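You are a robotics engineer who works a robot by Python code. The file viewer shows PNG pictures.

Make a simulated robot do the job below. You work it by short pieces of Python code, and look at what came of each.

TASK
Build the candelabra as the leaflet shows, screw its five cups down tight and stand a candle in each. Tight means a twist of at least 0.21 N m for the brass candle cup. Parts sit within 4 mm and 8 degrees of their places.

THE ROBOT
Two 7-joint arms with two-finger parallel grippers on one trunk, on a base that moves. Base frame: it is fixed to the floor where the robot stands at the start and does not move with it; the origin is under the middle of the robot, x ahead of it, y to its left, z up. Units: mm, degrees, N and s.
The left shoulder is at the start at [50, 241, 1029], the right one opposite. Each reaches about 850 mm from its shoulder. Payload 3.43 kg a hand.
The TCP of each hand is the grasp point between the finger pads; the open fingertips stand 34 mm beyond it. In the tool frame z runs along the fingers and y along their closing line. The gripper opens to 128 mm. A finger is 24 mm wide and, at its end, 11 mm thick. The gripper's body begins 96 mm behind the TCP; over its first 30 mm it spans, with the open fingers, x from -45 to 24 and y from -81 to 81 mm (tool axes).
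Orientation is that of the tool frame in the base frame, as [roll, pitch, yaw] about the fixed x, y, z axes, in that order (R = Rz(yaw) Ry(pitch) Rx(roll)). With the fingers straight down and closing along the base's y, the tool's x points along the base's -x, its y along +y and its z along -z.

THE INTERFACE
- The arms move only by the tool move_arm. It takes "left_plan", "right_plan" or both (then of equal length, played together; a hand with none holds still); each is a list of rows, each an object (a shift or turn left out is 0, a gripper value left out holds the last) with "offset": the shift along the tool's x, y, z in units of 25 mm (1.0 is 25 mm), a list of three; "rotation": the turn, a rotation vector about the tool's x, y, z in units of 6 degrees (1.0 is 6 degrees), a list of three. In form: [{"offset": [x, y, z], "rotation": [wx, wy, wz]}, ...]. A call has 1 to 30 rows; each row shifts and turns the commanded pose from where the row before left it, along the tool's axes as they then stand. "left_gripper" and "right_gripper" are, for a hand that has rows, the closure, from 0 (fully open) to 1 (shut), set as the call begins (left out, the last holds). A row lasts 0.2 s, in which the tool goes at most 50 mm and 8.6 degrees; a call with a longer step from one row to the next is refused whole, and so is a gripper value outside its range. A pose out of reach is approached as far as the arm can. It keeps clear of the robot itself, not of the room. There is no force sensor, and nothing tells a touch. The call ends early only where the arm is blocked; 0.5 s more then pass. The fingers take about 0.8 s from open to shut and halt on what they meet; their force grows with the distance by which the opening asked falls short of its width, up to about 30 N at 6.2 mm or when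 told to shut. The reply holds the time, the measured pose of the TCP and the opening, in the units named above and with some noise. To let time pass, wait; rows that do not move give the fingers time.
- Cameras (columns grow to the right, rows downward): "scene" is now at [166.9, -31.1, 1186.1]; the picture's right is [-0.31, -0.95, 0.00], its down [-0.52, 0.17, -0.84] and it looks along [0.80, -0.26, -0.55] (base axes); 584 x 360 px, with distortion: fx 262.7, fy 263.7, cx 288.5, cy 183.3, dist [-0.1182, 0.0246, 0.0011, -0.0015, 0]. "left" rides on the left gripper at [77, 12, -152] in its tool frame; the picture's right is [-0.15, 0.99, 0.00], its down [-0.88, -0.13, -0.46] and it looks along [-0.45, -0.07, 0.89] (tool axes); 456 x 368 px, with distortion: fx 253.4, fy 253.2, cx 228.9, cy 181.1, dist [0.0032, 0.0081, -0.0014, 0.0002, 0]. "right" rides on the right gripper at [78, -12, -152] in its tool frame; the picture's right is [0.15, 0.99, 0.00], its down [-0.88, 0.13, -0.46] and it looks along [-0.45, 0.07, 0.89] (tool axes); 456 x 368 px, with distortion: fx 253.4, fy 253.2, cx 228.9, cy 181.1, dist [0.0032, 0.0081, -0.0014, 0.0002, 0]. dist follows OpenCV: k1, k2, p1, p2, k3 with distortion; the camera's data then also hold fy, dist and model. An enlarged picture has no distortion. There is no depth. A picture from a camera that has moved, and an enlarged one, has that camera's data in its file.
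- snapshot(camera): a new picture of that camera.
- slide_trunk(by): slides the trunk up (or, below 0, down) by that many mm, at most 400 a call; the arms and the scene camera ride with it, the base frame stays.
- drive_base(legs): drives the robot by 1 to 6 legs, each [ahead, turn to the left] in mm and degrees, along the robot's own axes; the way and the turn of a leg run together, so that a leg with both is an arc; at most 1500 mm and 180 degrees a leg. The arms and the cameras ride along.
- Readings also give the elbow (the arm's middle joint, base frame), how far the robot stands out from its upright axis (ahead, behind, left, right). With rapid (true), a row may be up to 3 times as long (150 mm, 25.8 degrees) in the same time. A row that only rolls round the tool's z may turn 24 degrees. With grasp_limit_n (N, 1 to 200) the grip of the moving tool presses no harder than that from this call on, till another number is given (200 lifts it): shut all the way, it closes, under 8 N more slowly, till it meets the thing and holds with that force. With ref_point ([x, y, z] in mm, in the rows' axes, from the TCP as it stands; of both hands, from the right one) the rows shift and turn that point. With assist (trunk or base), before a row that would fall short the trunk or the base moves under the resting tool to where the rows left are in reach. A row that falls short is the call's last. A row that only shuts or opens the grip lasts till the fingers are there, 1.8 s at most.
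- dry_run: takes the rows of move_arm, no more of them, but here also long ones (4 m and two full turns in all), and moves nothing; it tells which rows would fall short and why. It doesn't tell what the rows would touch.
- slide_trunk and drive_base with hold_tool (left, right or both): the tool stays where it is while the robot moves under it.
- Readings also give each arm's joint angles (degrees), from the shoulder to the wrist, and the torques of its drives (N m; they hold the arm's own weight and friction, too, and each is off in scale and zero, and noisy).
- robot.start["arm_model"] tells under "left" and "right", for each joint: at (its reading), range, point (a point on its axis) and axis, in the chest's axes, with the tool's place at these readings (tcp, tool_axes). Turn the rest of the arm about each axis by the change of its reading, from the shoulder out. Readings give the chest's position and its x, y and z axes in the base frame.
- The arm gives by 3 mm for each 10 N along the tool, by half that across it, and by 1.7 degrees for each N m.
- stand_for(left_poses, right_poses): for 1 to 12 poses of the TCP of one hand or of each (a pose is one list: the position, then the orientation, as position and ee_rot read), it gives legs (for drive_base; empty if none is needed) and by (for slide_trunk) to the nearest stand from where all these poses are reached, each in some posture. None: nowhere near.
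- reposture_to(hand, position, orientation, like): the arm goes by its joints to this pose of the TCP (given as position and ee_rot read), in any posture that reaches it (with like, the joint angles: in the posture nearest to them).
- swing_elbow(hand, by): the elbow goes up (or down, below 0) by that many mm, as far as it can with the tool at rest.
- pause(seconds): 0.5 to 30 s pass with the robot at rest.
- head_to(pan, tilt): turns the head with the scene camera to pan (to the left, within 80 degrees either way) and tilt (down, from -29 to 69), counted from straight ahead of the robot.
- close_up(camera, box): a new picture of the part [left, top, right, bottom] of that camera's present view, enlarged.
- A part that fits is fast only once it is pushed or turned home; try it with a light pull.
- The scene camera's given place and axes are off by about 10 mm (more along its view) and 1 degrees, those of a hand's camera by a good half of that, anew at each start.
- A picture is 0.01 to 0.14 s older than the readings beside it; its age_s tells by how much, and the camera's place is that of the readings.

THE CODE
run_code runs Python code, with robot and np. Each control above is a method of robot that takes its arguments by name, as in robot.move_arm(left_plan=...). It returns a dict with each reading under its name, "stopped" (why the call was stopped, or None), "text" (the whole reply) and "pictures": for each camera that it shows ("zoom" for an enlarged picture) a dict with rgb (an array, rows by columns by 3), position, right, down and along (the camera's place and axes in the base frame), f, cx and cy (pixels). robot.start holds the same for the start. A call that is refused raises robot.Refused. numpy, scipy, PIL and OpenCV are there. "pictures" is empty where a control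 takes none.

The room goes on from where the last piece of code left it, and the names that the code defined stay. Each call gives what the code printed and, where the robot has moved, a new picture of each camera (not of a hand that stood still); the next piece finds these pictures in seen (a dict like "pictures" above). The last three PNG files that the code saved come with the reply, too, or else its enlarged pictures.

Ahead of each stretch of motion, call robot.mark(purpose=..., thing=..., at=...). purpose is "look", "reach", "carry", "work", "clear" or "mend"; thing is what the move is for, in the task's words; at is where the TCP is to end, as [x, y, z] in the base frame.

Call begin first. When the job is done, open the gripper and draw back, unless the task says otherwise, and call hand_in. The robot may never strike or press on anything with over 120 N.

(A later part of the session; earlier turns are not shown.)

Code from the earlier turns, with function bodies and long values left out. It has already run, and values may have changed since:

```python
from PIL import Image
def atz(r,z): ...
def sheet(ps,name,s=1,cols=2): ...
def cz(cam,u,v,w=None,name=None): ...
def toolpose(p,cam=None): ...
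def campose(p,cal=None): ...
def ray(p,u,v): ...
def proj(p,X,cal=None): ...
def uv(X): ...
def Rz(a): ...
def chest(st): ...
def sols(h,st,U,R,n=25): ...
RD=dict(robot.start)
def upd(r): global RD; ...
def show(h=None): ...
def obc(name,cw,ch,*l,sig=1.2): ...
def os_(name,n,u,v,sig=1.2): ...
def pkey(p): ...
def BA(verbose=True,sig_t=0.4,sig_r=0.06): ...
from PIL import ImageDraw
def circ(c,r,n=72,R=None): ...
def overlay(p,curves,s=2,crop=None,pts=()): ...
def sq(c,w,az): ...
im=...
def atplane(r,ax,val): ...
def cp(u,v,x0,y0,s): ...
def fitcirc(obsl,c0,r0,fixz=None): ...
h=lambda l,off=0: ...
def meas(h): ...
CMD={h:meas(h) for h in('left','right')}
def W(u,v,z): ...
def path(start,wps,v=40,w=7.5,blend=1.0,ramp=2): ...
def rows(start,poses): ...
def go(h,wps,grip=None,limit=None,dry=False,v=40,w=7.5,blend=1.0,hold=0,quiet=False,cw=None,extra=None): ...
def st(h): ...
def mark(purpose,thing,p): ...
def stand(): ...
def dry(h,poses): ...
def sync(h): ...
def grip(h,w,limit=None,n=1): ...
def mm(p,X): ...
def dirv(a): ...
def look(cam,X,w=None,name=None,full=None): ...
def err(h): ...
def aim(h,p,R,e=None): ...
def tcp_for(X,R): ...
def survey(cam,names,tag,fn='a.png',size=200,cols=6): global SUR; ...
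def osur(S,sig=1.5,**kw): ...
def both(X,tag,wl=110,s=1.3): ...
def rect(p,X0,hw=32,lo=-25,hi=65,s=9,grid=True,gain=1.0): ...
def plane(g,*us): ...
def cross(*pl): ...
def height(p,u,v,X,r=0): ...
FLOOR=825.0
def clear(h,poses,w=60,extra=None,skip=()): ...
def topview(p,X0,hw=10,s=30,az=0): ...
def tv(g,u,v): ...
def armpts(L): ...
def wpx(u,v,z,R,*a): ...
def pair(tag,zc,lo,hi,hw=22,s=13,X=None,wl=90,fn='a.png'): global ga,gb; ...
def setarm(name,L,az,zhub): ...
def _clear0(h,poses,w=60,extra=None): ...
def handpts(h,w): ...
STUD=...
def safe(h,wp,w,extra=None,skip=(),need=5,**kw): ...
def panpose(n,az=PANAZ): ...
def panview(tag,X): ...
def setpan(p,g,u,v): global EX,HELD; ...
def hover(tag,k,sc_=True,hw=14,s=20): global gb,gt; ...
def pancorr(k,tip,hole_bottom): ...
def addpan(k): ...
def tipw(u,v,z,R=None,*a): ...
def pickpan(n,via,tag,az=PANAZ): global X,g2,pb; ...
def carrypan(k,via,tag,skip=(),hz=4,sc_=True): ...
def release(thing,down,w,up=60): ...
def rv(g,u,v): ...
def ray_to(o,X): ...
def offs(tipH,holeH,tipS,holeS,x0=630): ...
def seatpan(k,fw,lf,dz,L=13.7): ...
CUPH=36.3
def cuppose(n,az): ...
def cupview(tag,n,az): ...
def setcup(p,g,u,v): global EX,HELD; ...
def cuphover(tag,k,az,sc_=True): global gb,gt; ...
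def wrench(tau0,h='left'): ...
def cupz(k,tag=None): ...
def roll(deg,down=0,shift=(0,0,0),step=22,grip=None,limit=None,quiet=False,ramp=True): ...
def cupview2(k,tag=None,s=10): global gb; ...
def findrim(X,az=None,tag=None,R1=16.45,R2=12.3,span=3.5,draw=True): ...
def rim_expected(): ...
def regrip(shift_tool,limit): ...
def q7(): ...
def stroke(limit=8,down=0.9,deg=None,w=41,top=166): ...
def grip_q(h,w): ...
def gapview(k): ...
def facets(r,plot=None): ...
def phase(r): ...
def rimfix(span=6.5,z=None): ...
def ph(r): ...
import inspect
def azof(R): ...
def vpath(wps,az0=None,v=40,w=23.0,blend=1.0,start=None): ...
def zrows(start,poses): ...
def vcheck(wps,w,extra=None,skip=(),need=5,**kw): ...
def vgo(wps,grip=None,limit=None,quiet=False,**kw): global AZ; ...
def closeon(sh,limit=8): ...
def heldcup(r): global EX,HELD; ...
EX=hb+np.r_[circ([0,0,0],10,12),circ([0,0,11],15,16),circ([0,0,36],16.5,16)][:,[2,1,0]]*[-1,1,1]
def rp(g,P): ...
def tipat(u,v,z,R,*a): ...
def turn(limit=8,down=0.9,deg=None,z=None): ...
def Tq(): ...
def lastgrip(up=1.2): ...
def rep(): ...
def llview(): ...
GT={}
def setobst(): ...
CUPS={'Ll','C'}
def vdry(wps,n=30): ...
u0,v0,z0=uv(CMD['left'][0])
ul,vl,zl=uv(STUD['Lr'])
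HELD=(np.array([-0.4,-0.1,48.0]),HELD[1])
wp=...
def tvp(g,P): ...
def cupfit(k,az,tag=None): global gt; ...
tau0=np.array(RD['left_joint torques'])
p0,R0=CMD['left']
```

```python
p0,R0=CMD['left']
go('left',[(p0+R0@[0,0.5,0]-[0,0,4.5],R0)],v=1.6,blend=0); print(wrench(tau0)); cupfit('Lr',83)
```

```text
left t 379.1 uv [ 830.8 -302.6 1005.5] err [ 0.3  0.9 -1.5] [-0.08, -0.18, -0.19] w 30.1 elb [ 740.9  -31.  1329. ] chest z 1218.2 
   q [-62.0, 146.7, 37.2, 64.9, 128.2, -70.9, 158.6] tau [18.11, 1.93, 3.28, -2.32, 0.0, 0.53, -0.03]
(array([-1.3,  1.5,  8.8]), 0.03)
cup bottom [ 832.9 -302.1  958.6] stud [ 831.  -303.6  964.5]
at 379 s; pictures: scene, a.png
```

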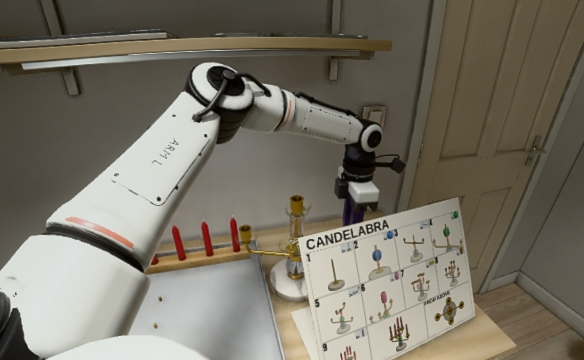

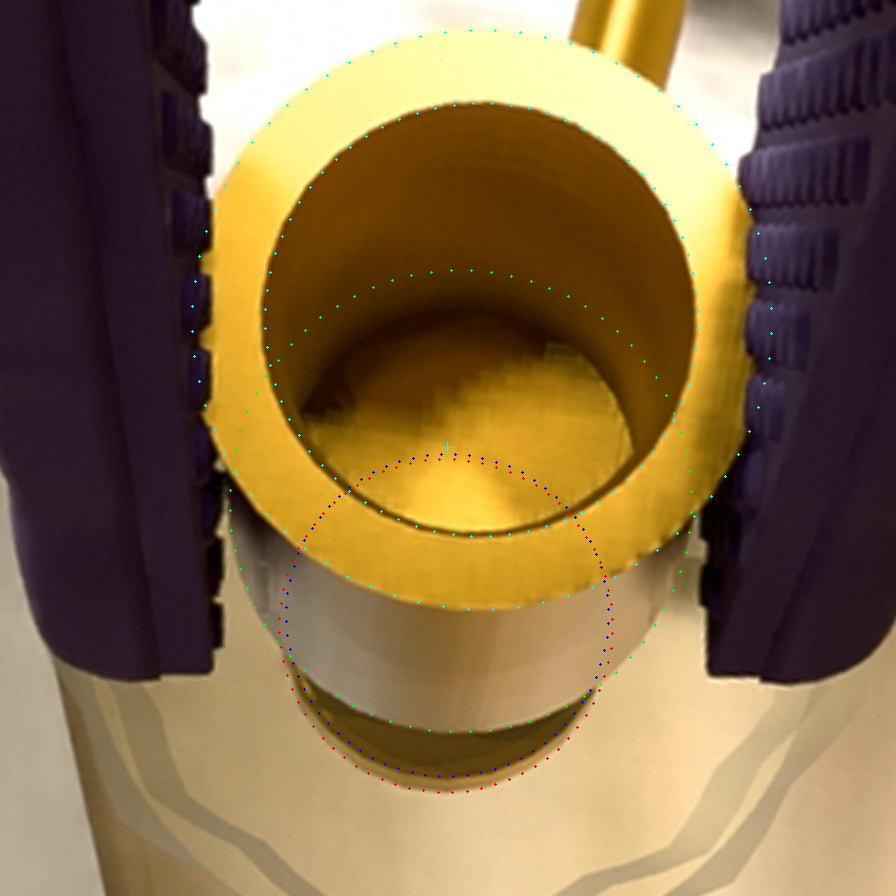

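```python
mark('work','third cup: screw it down',CMD['left'][0]-[0,0,3])
roll(q7()+164,-0.8,step=23.5); print(wrench(tau0),Tq()); AZ=azof(CMD['left'][1])-360; cupfit('Lr',AZ)
```

```text
left t 382.5 uv [ 830.5 -302.7 1005.1] err [ 0.   0.9 -2.7] [0.44, -0.09, -0.09] w 29.2 elb [ 757.8  -20.9 1305.8] chest z 1219.5 
   q [-67.0, 142.8, 48.8, 64.4, 118.8, -75.9, -160.9] tau [22.51, 2.28, 6.08, -2.85, -0.16, 1.22, -0.08]
(array([-1.9,  4.1,  1.8]), -0.02) 0.045
cup bottom [ 833.8 -302.4  957.9] stud [ 831.  -303.6  964.5]
at 382 s; pictures: scene, left, a.png
```

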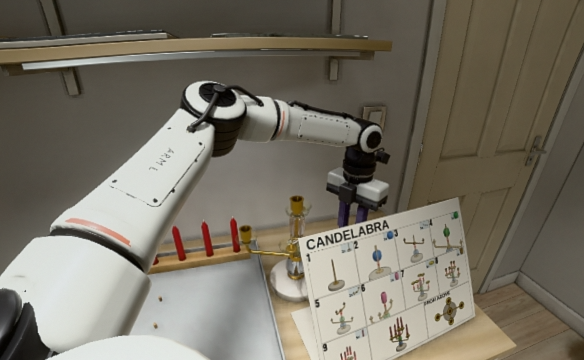

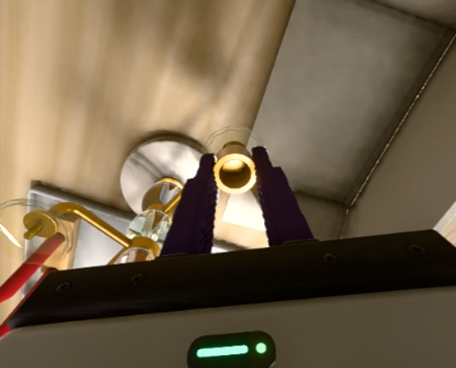

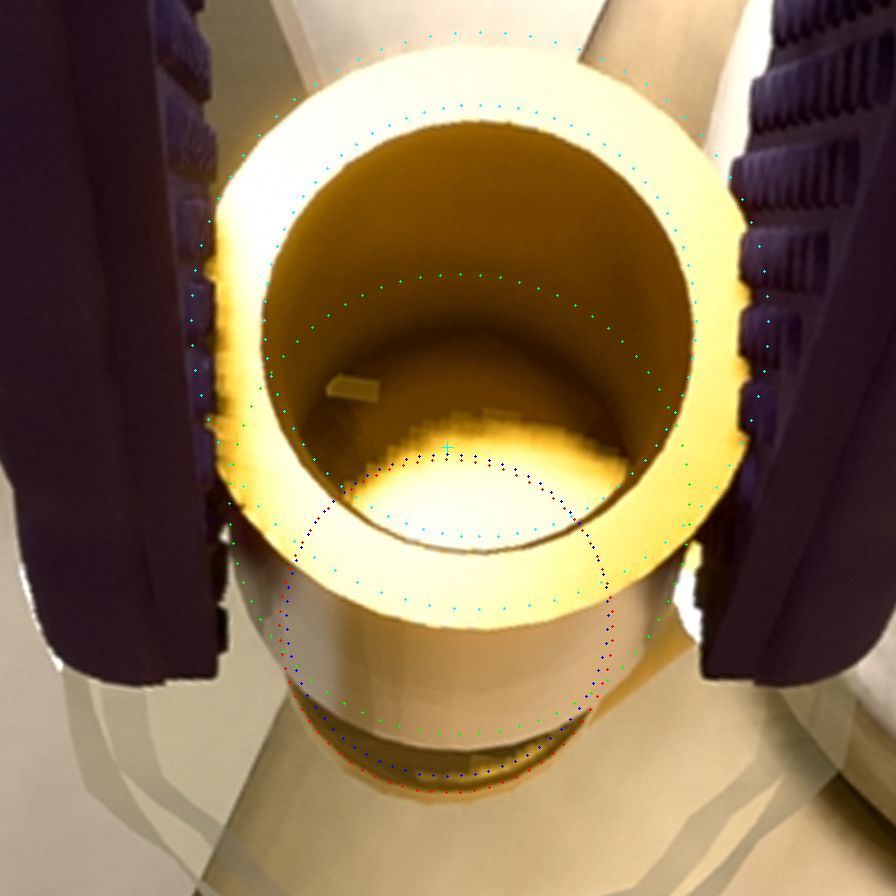

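```python
p0,R0=CMD['left']; print(clear('left',[(p0,R0@Rz(-a)) for a in range(0,331,15)],41,None,('StudLr',)))
tau0=np.array([22.5,2.05,4.8,-3.3,0.15,0.12,-0.05])
def gapcell(k,s=8):
    t,R=meas('left'); az=azof(R); X=STUD[k]; p=look('left',X+[0,0,15],105); t,R=toolpose(p); seat=np.r_[t[:2],X[2]-14]
    return topview(p,seat+W(*dirv(az),0)*10,hw=30,s=s,az=az)[0]
L=[]
for i in range(3):
    grip_q('left',41); roll(-(166-q7()),step=23.5,quiet=True); turn(); L.append(gapcell('Lr')); print(RD['left_joint angles'])
    if Tq()>0.1: break
sheet(L,'a.png',1,3)
```

```text
{'panLr': (11, 0.0), 'leaflet': (16, 0.0), 'SendLr': (25, 22.0), 'cupC': (34, 15.5)}
rim [-0.6 -0.1 11. ] [-0.5 -0.1 10.9] k 1.008 t 391.4 w 29.5 29.7 q7 -161.9 F (array([0.4, 0.4, 0.2]), -0.02) T 0.04 z 1003.9
[-67.6, 142.2, 50.0, 65.1, 117.2, -75.6, -161.9]
rim [-1.1  0.9 11. ] [-0.7  0.9 10.2] k 1.012 t 400.8 w 29.7 29.7 q7 -162.2 F (array([ 3.5, -0.5,  1.4]), -0.01) T 0.02 z 1001.7
[-66.4, 142.3, 48.3, 65.8, 118.6, -74.8, -162.2]
rim [-0.2 -0.5 11. ] [-0.  -0.5 10.7] k 1.009 t 410.1 w 29.9 29.8 q7 -163.1 F (array([0.5, 0.4, 0.5]), 0.07) T -0.06 z 1002.0
[-66.2, 142.9, 47.1, 65.5, 119.5, -74.4, -163.1]
a.png cell 480 480
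at 410 s; pictures: scene, left, a.png
```

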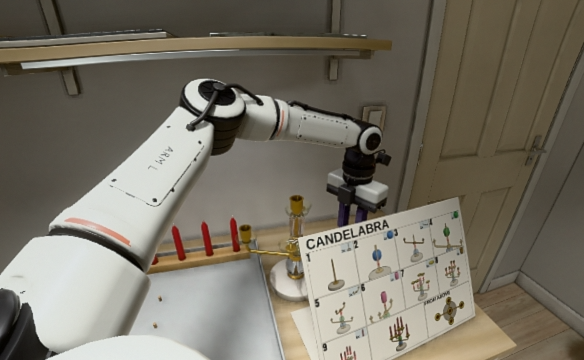

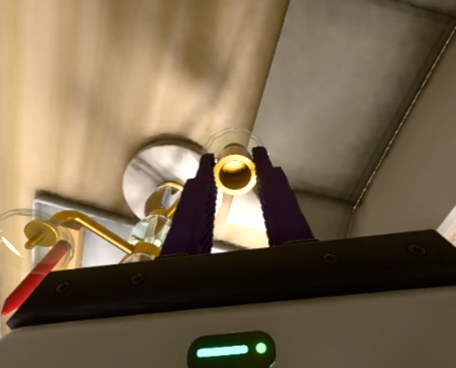

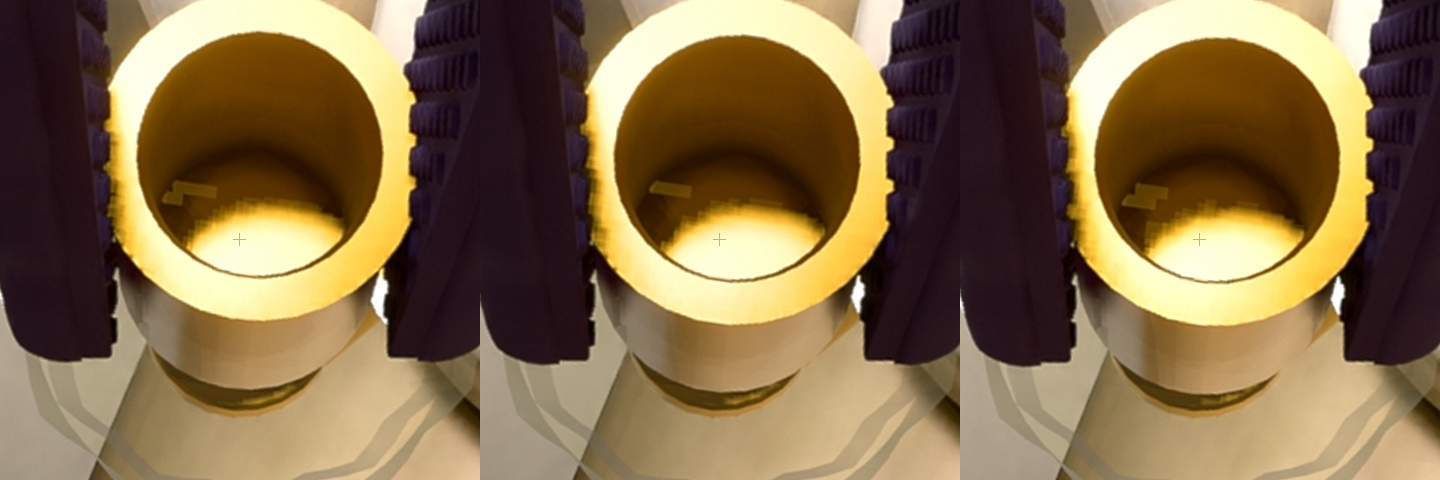

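```python
lastgrip(1.0); roll(150,0.4,step=22,quiet=True); rep()
if Tq()<0.2: roll(70,0.15,step=16,quiet=True); rep()
sheet([gapcell('Lr'),llview()],'a.png')
```

```text
rim [-0.1  0.6 11. ] [-0.4  0.5 11.6] k 1.004
t 415.0 q7 162.0 w 29.6 T -0.02 F [-1.5 -0.   1.5] phase -2.2 rim [-0.7 -0.1 12.8]
t 417.0 q7 16.2 w 29.6 T 0.15 F [-2.8  1.1  0.8] phase -1.8 rim [-0.1  0.  11.5]
t 418.6 q7 -53.4 w 29.7 T 0.27 F [-1.9 -0.3  4. ] phase -3.5 rim [-0.5 -0.1 12.4]
a.png cell 480 560
at 419 s; pictures: scene, left, a.png
```

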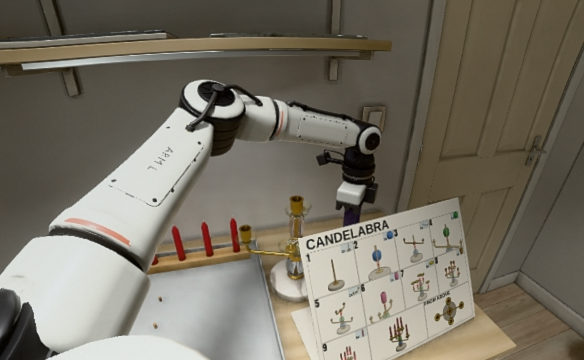

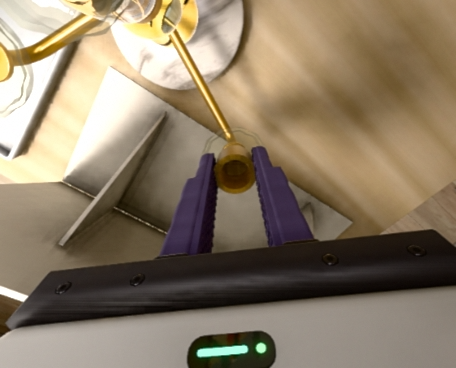

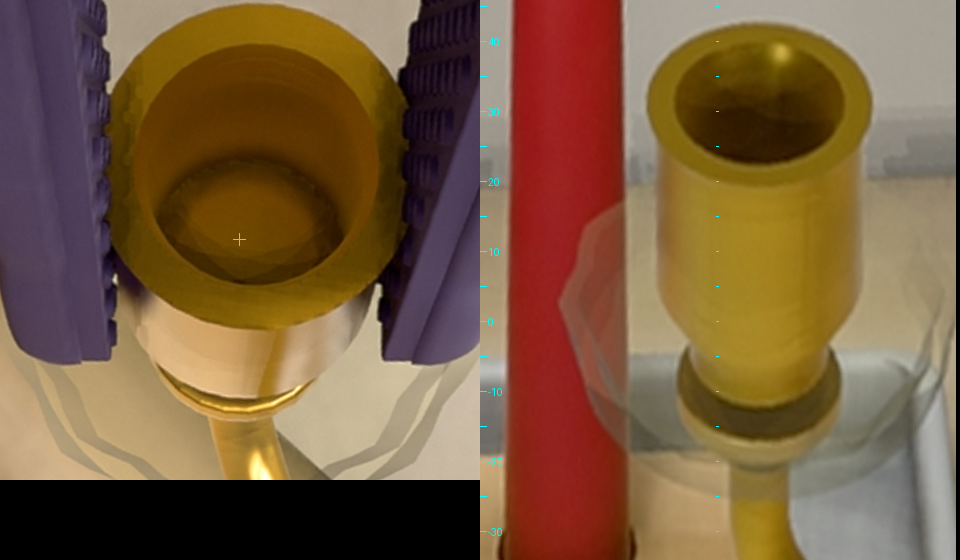

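```python
roll(30,-0.3,step=10,quiet=True); rep(); print(RD['left_joint torques'])
sheet([gapcell('Lr'),llview()],'a.png')
```

```text
t 420.1 q7 -83.4 w 29.6 T 0.21 F [-1.8  0.5 -2.4] phase -3.7 rim [-0.5 -0.1 12.1]
[24.24, 1.19, 5.99, -2.64, -0.41, 0.34, -0.25]
a.png cell 480 560
at 420 s; pictures: scene, left, a.png
```

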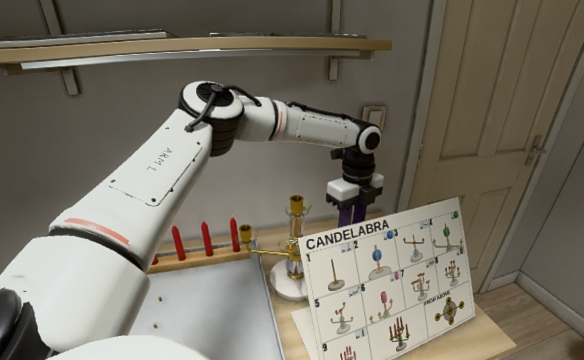

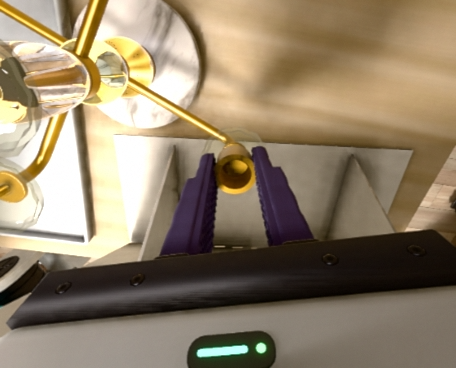

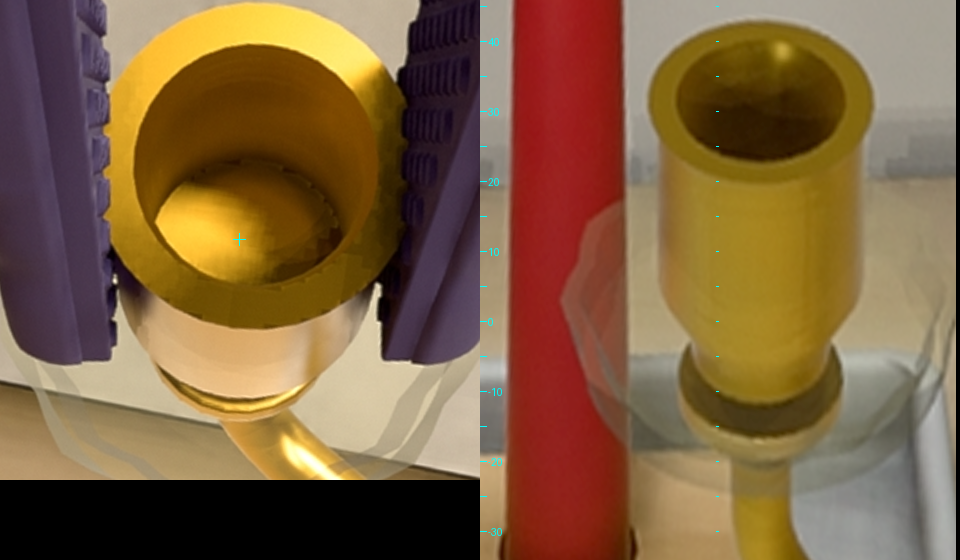

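```python
roll(40,0.15,step=11,quiet=True); rep()
if Tq()<0.33: roll(25,0.05,step=9,quiet=True); rep()
sheet([gapcell('Lr'),llview()],'a.png')
```

```text
t 421.5 q7 -123.3 w 30.5 T 0.23 F [ 0.   3.  -0.4] phase 3.8 rim [-2.6 -0.1 14.1]
t 423.2 q7 -148.5 w 29.9 T 0.10 F [2.2 0.4 3.8] phase 2.3 rim [-2.5  0.1 12.6]
a.png cell 480 560
at 423 s; pictures: scene, left, a.png
```

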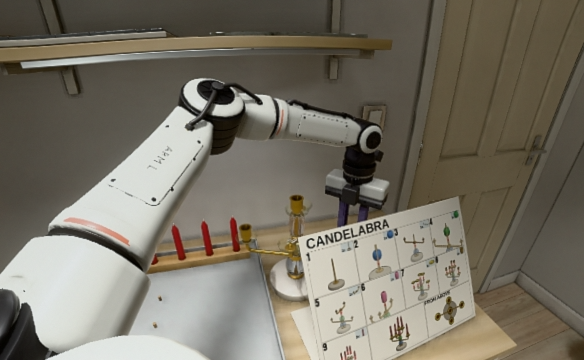

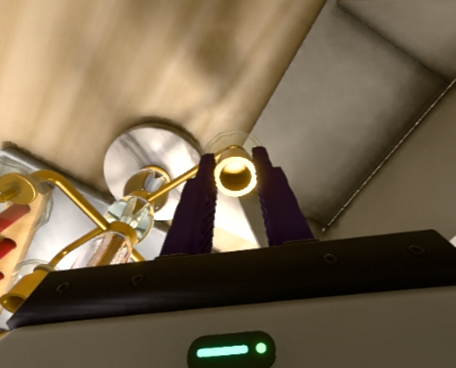

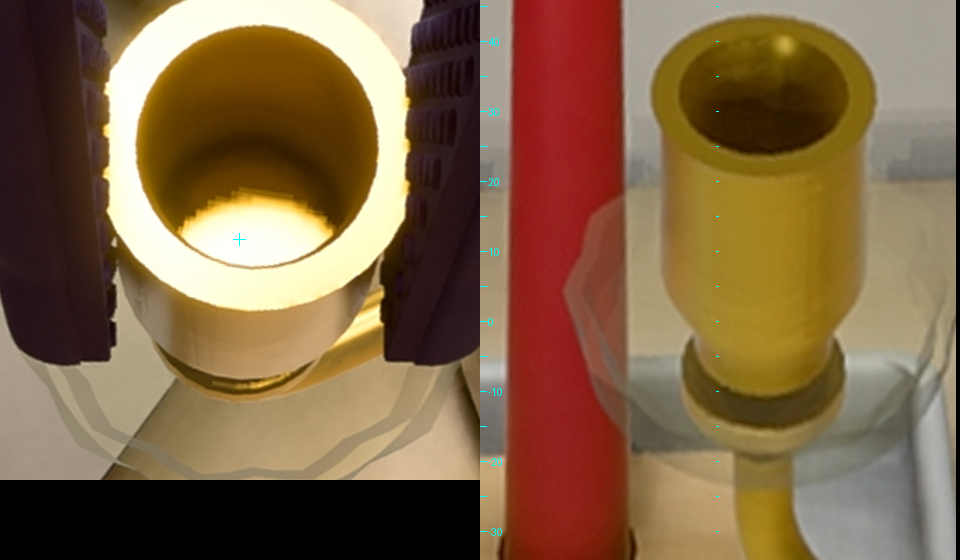

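```python
roll(17,0,step=6,quiet=True); rep(); print(RD['left_joint torques'])
```

```text
t 424.4 q7 -166.0 w 29.5 T 0.10 F [-1.3 -1.6  0.6] phase -3.0 rim [-3.6 -0.2 13.4]
[22.23, 0.44, 4.52, -2.0, -0.35, -0.23, -0.13]
at 424 s; pictures: scene, left, 1189_zoom.png
```

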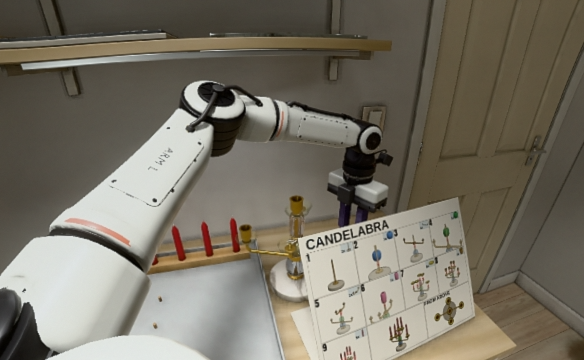

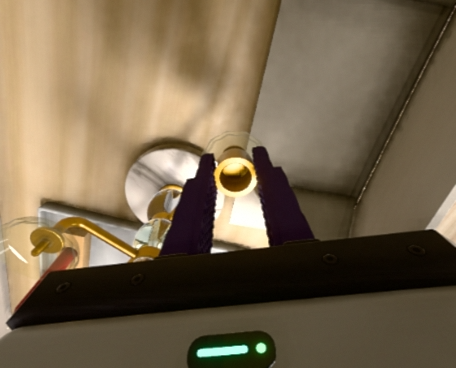

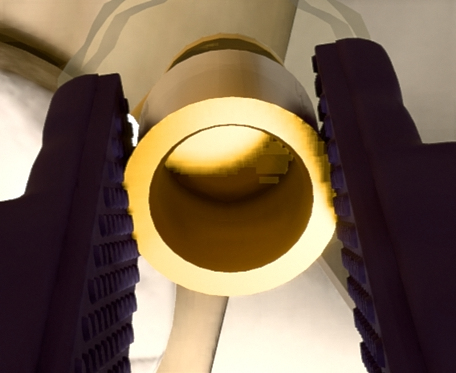

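```python
import os,glob
fs=sorted(glob.glob('*_zoom.png'),key=lambda s:int(s.split('_')[0])); print(len(fs),fs[-25:])
im=Image.open(fs[-1]); print(im.size,im.info)
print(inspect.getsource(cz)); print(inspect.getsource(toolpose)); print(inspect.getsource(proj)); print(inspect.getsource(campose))
```

```text
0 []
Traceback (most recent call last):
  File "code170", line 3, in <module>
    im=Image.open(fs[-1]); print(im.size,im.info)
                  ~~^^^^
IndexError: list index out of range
at 424 s; pictures: none, as the robot has not moved
```

```python
print(os.getcwd(),os.listdir('.')[:40])
s_=robot.snapshot(camera='left'); print(s_['text'],s_['taken'])
t,R=meas('left'); p=look('left',t+R@[0,0,30],110); Image.fromarray(p['rgb']).resize((912,736),Image.BICUBIC).save('a.png')
```

```text
/workdir/runs/start0 ['now.json', '.link', '.new', 'a.png', '.mark', 'c.png', 's.png', '.shown', 'printed.txt', 'pics', 'b.png']
taken
at 424 s; pictures: a.png
```

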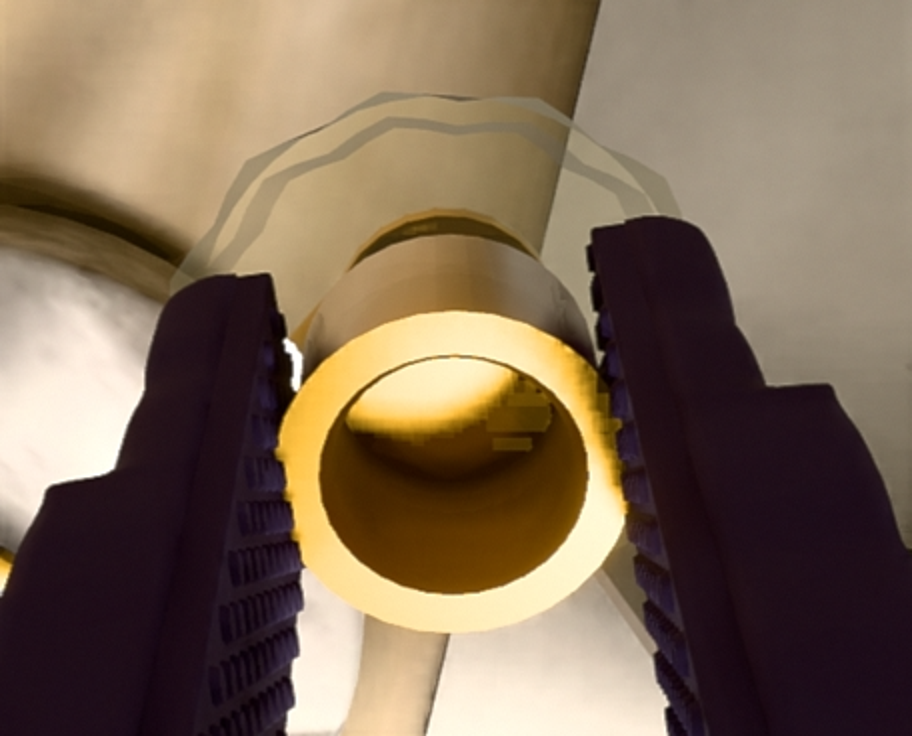

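```python
fs=sorted(glob.glob('pics/*_zoom.png'),key=lambda s:int(os.path.basename(s).split('_')[0])); print(len(fs),[os.path.basename(x) for x in fs[-16:]])
sheet([np.array(Image.open(x).convert('RGB')) for x in fs[-16:]],'a.png',0.9,4)
```

```text
402 ['1140_zoom.png', '1146_zoom.png', '1150_zoom.png', '1154_zoom.png', '1158_zoom.png', '1160_zoom.png', '1162_zoom.png', '1167_zoom.png', '1169_zoom.png', '1171_zoom.png', '1176_zoom.png', '1180_zoom.png', '1182_zoom.png', '1184_zoom.png', '1189_zoom.png', '1193_zoom.png']
a.png cell 525 335
at 424 s; pictures: none, as the robot has not moved
```

View /workdir/runs/start0/a.png

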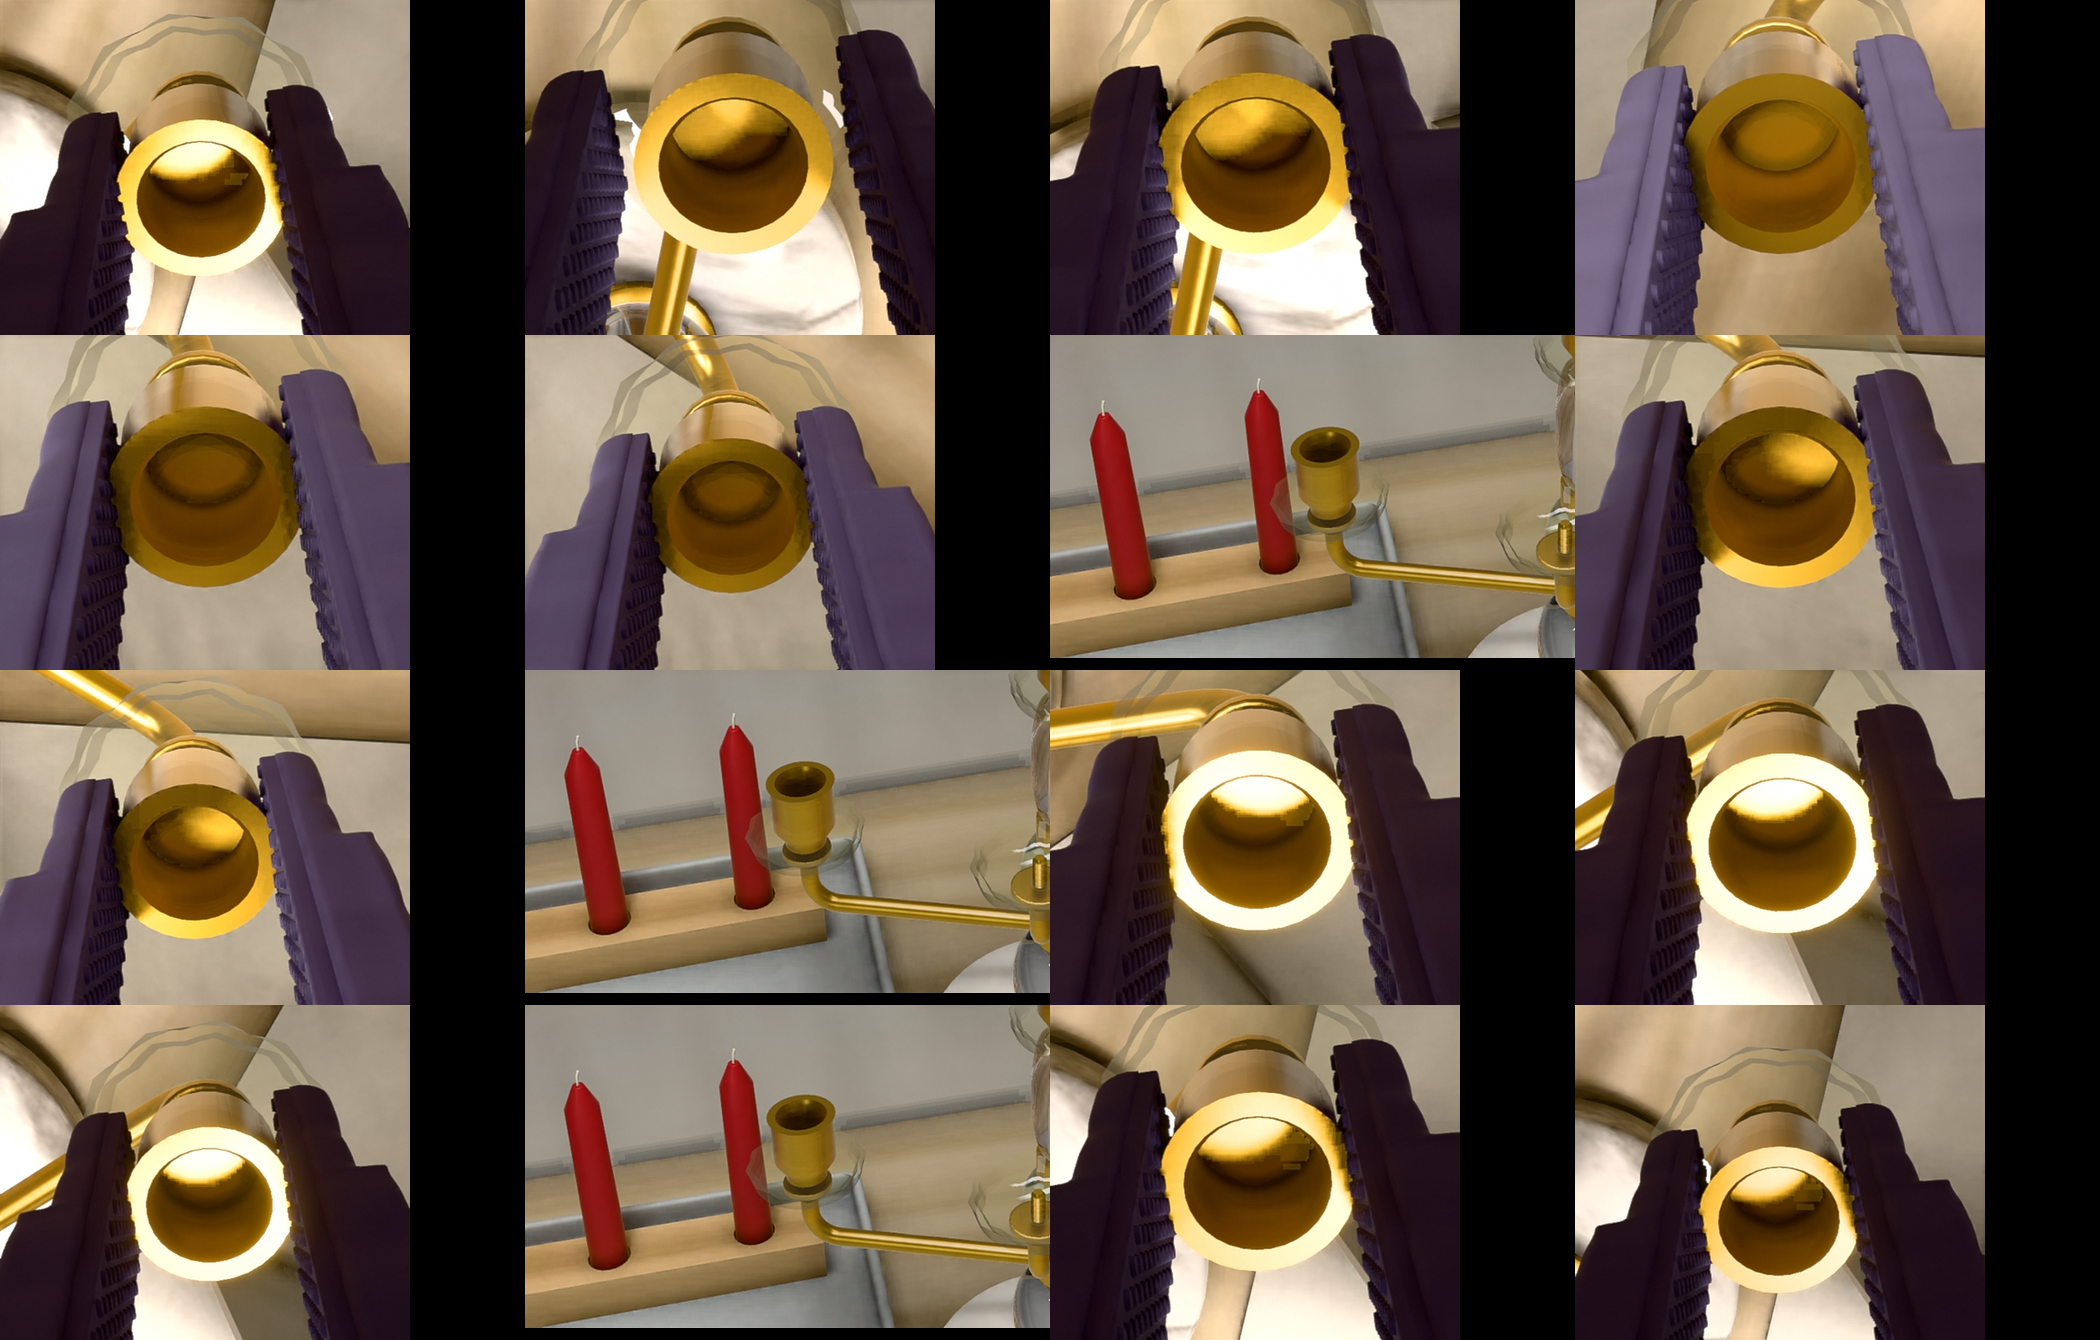

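```python
grip_q('left',43); p0,R0=CMD['left']; roll(-90,down=1.2,step=23.5,quiet=True)
r=rimfix(); sh=np.r_[r['tool2'][:2],0]; print('rim',r['tool'],r['tool2'],'k %.3f'%r['k'],ph(r),phase(r))
if np.linalg.norm(sh)>0.9:
    p0,R0=CMD['left']; go('left',[(p0+R0@sh*0.85,R0)],v=4,blend=0,quiet=True)
grip('left',0,limit=200); rep()
roll(20,0,step=7,quiet=True); rep()
```

```text
rim [-2.7 -2.1 11. ] [-2.4 -2.1 10.2] k 1.012 -3.3 [('out', 258, np.float64(0.03), -3.2), ('in', 326, np.float64(0.018), -3.32)]
left t 428.3 uv [ 828.1 -300.5 1001.5] err [ 0.9  1.6 -3. ] [0.08, 0.12, 0.21] w 30.0 elb [ 745.8  -25.4 1329.4] chest z 1221.5 
   q [-62.3, 146.2, 37.2, 66.2, 127.9, -69.8, -78.6] tau [22.35, 1.82, 4.42, -3.1, -0.04, 0.3, -0.03]
t 428.3 q7 -78.6 w 30.0 T -0.01 F [-0.8  0.5  1.1] phase -3.1 rim [-0.7 -0.1 12.4]
t 429.4 q7 -96.8 w 30.3 T 0.23 F [-0.6 -1.9  4. ] phase 0.8 rim [-1.7 -0.  12.7]
at 429 s; pictures: scene, left, 1198_zoom.png, 1203_zoom.png, 1207_zoom.png
```

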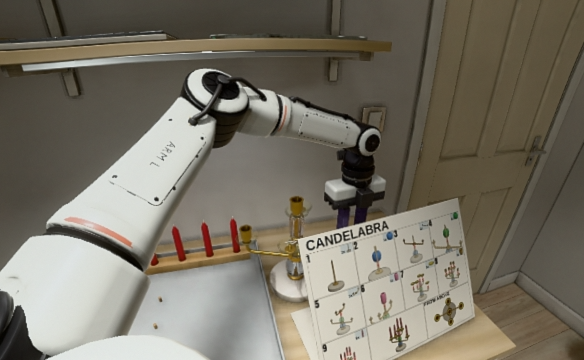

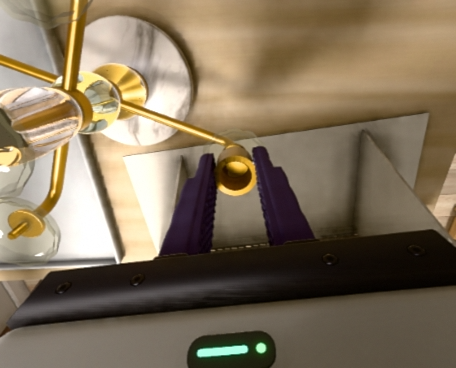

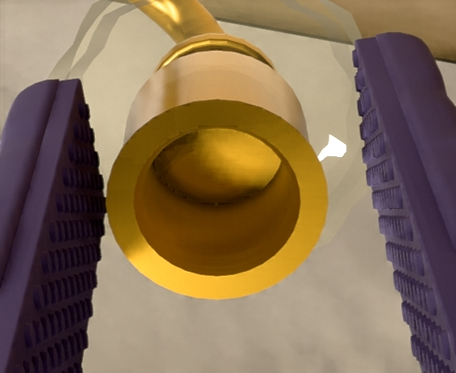

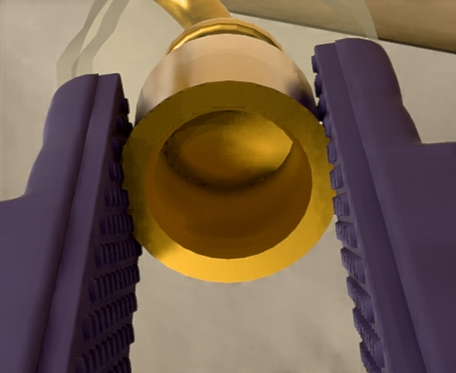

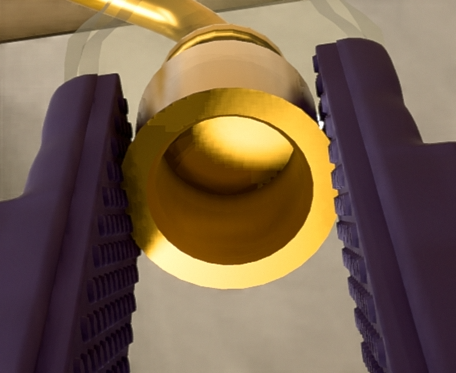

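```python
roll(16,-0.4,step=6,quiet=True); rep()
roll(14,0,step=5,quiet=True); rep()
```

```text
t 430.5 q7 -112.8 w 29.4 T 0.07 F [-0.2  1.2  1.6] phase -4.2 rim [-0.7  0.  10.9]
t 431.6 q7 -125.4 w 30.0 T 0.21 F [-0.6  0.1  1.2] phase -5.6 rim [-1.4 -0.1 11.8]
at 432 s; pictures: scene, left, 1212_zoom.png, 1216_zoom.png
```

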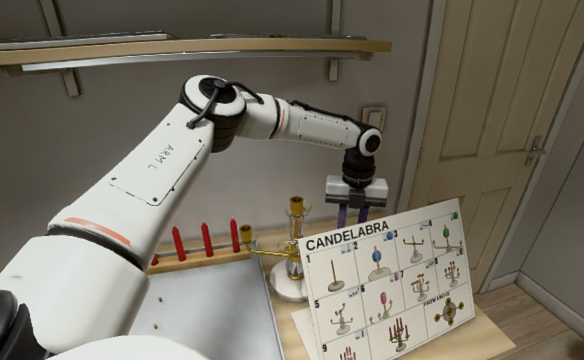

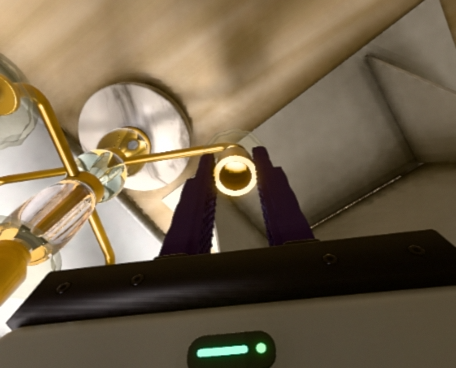

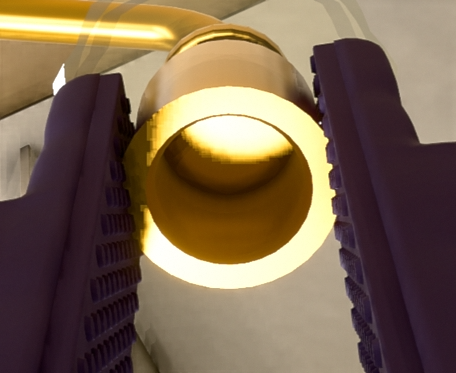

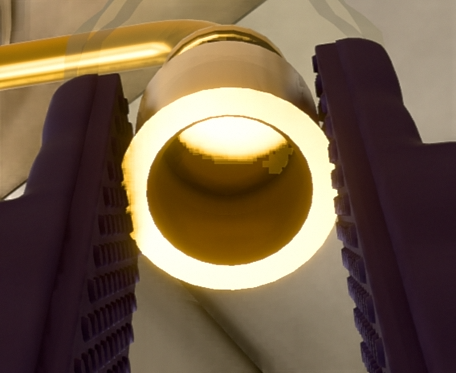

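```python
mark('clear','third cup',CMD['left'][0]+[0,0,60]); grip_q('left',46)
AZ=azof(CMD['left'][1]); AZ-=360*(AZ>0); r=rimfix(); cC=r['t']+r['R']@r['tool2']; print(AZ,uv(cC),r['tool2'])
STUD['Lr']=cC-[0,0,25]; CUPS.add('Lr')
L=[]
for k,dz in(('C',25),('Sf',-14),('Sn',-14)):
    X=STUD[k]+[0,0,dz]; p=look('left',X,110,'top2_'+k); i,GT[k]=topview(p,X,hw=26,s=8,az=0); GT[k]['p']=p; L.append(i)
for k in('Sn','C'):
    q=look('scene',STUD[k],None); i,GT['s'+k]=rect(q,STUD[k],hw=26,lo=-17,hi=35,s=8,gain=1.2); L.append(i)
q=look('scene',STUD['Ll']+[0,0,15],None); i,GT['sLl']=rect(q,STUD['Ll'],hw=26,lo=-10,hi=42,s=8,gain=1.2); L.append(i)
sheet(L,'a.png',1,3); setobst()
u0,v0,z0=uv(CMD['left'][0])
wBL=[(u0,v0,z0+45,AZ+8,18),(u0-4,v0+15,1098,AZ+20),(815,-205,1130,AZ+42),(815,-90,1122,AZ+66),(890,150,1020,-100),(955,310,955,-68),(975,332,918,-60,18)]
vcheck(wBL,46,skip=('cupLr',)); print(vdry(wBL+[(975,332,877,-60)]))
```

```text
-205.29999999999995 [ 827.5 -299.3  991.4] [-0.8  0.1 10.1]
a.png cell 416 416
26 rows {'panLr': (10, 0.0), 'leaflet': (17, 0.0), 'StudLr': (19, 0.0), 'cand1': (20, 21.0), 'cupC': (23, 8.0), 'cupBL': (24, 25.0)} every row is in reach
every row is in reach
at 432 s; pictures: scene, left, a.png
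```

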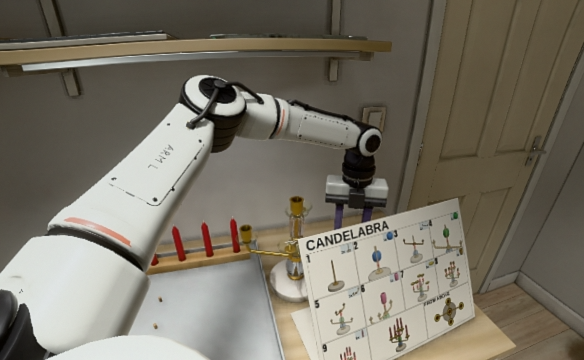

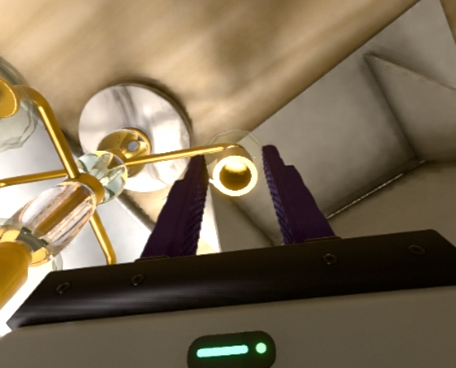

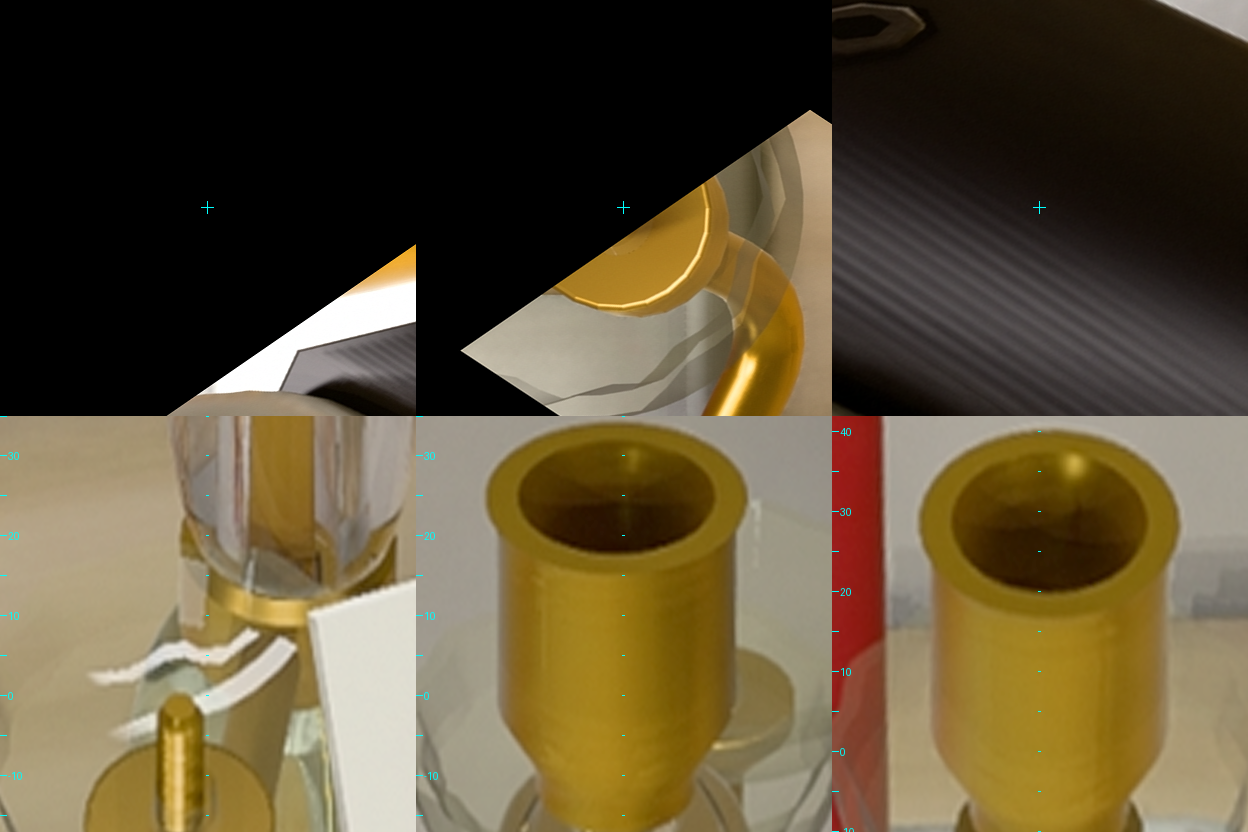

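```python
STUD['C']=W(880.1,-182,1062.3); STUD['Sf']=W(953.8,-218.3,1025); STUD['Sn']=W(807,-146.8,1025.6); STUD['Ll']=W(932.5,-63.5,965); setobst()
mark('reach','fourth cup',W(975,332,877))
vgo(wBL)
r=findrim(W(975,332,FLOOR+CUPH),span=7); print(uv(r['X']),r['tool'],r['k'],r['score'])
p=robot.snapshot(camera='left')['pictures']['left']; p['cam']='left'; p2=look('left',W(980,325,838),150); i,g=topview(p2,W(980,325,838),hw=60,s=5,az=0)
sheet([r['im'],i],'a.png',1,2)
```

```text
left t 438.4 uv [973.7 333.2 916.2] err [-1.3  1.2 -1.8] [-0.14, -0.24, 0.11] w 45.8 elb [ 703.3  326.2 1285.7] chest z 1220.3 
   q [54.1, 114.8, -97.7, 65.0, 123.9, -61.5, -57.6] tau [-0.83, 7.54, 4.2, -2.14, -0.03, 0.24, -0.02]
[971.9 330.1 861.3] [-0.8 -2.5 55.8] 1.011553768309199 18.33987698478036
a.png cell 600 600
at 438 s; pictures: scene, left, a.png
```

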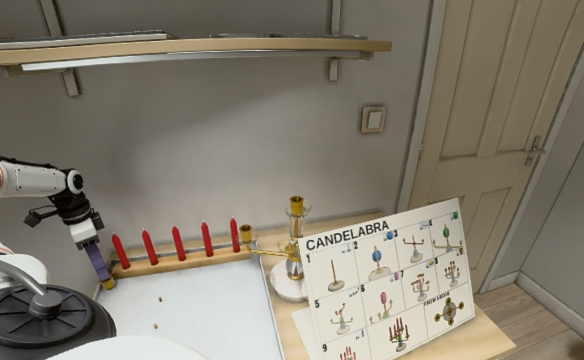

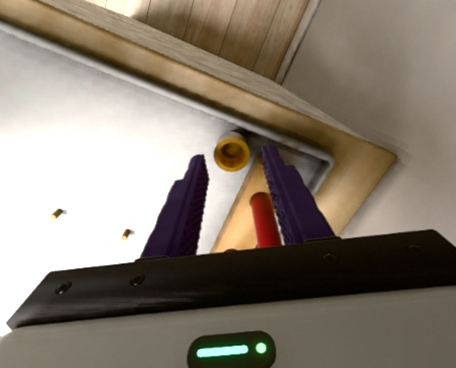

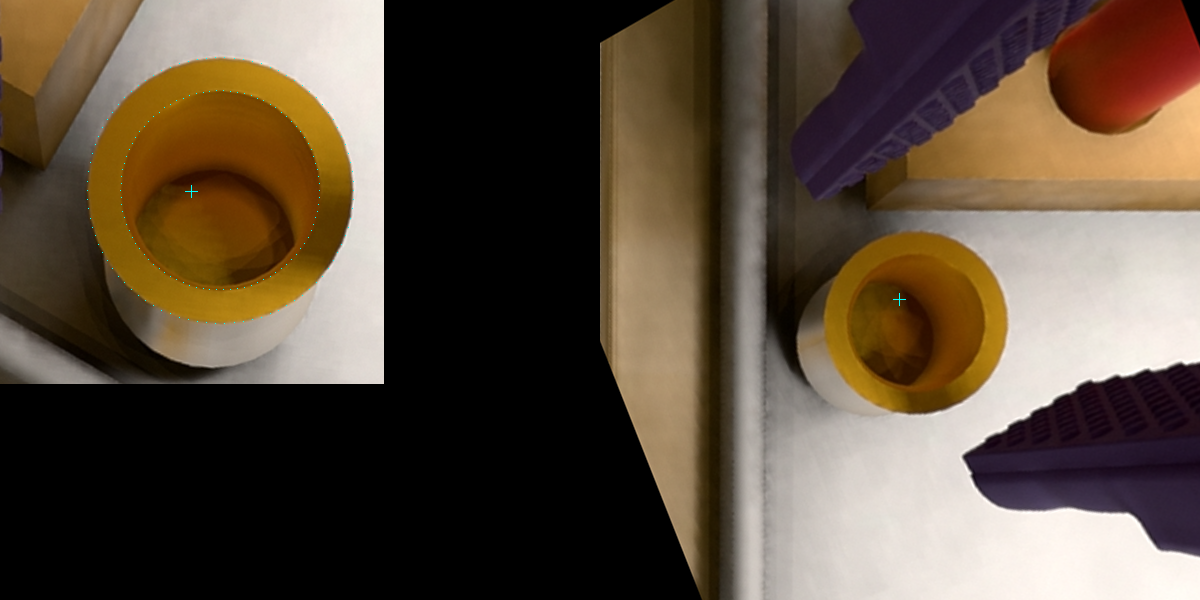

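```python
cr=atz(ray(p2,*proj(p2,tv(g,305,180))),850); print('rack corner',uv(cr),uv(atz(ray(p2,*proj(p2,tv(g,268,210))),825)))
wp=[(972.8,329.3,897,-46,10),(972.8,329.3,884,-42,8),(972.8,329.3,879.5,-42,4)]
assert vcheck(wp,42,skip=('cupBL',),need=3)
vgo(wp,grip=42)
r=rimfix(z=16); print(uv(r['X']),r['tool'],r['tool2'],r['k'])
sheet([r['im']],'a.png',1,1)
```

```text
rack corner [1000.7  328.1  850. ] [1001.1  327.2  825. ]
7 rows {'cand1': (9, 6.0), 'floor': (20, 6.0)} every row is in reach
left t 440.2 uv [972.1 330.2 878. ] err [-0.7  0.9 -1.5] [0.08, -0.31, 0.01] w 42.1 elb [ 713.6  318.8 1271.5] chest z 1220.3 
   q [54.0, 111.1, -104.1, 63.7, 128.2, -55.7, -41.3] tau [-0.3, 7.17, 3.44, -2.52, 0.07, 0.22, -0.07]
[972.7 331.7 861.9] [ 0.1  0.8 16. ] [-0.   0.8 16.2] 1.0058263306113184
a.png cell 384 384
at 440 s; pictures: scene, left, a.png
```

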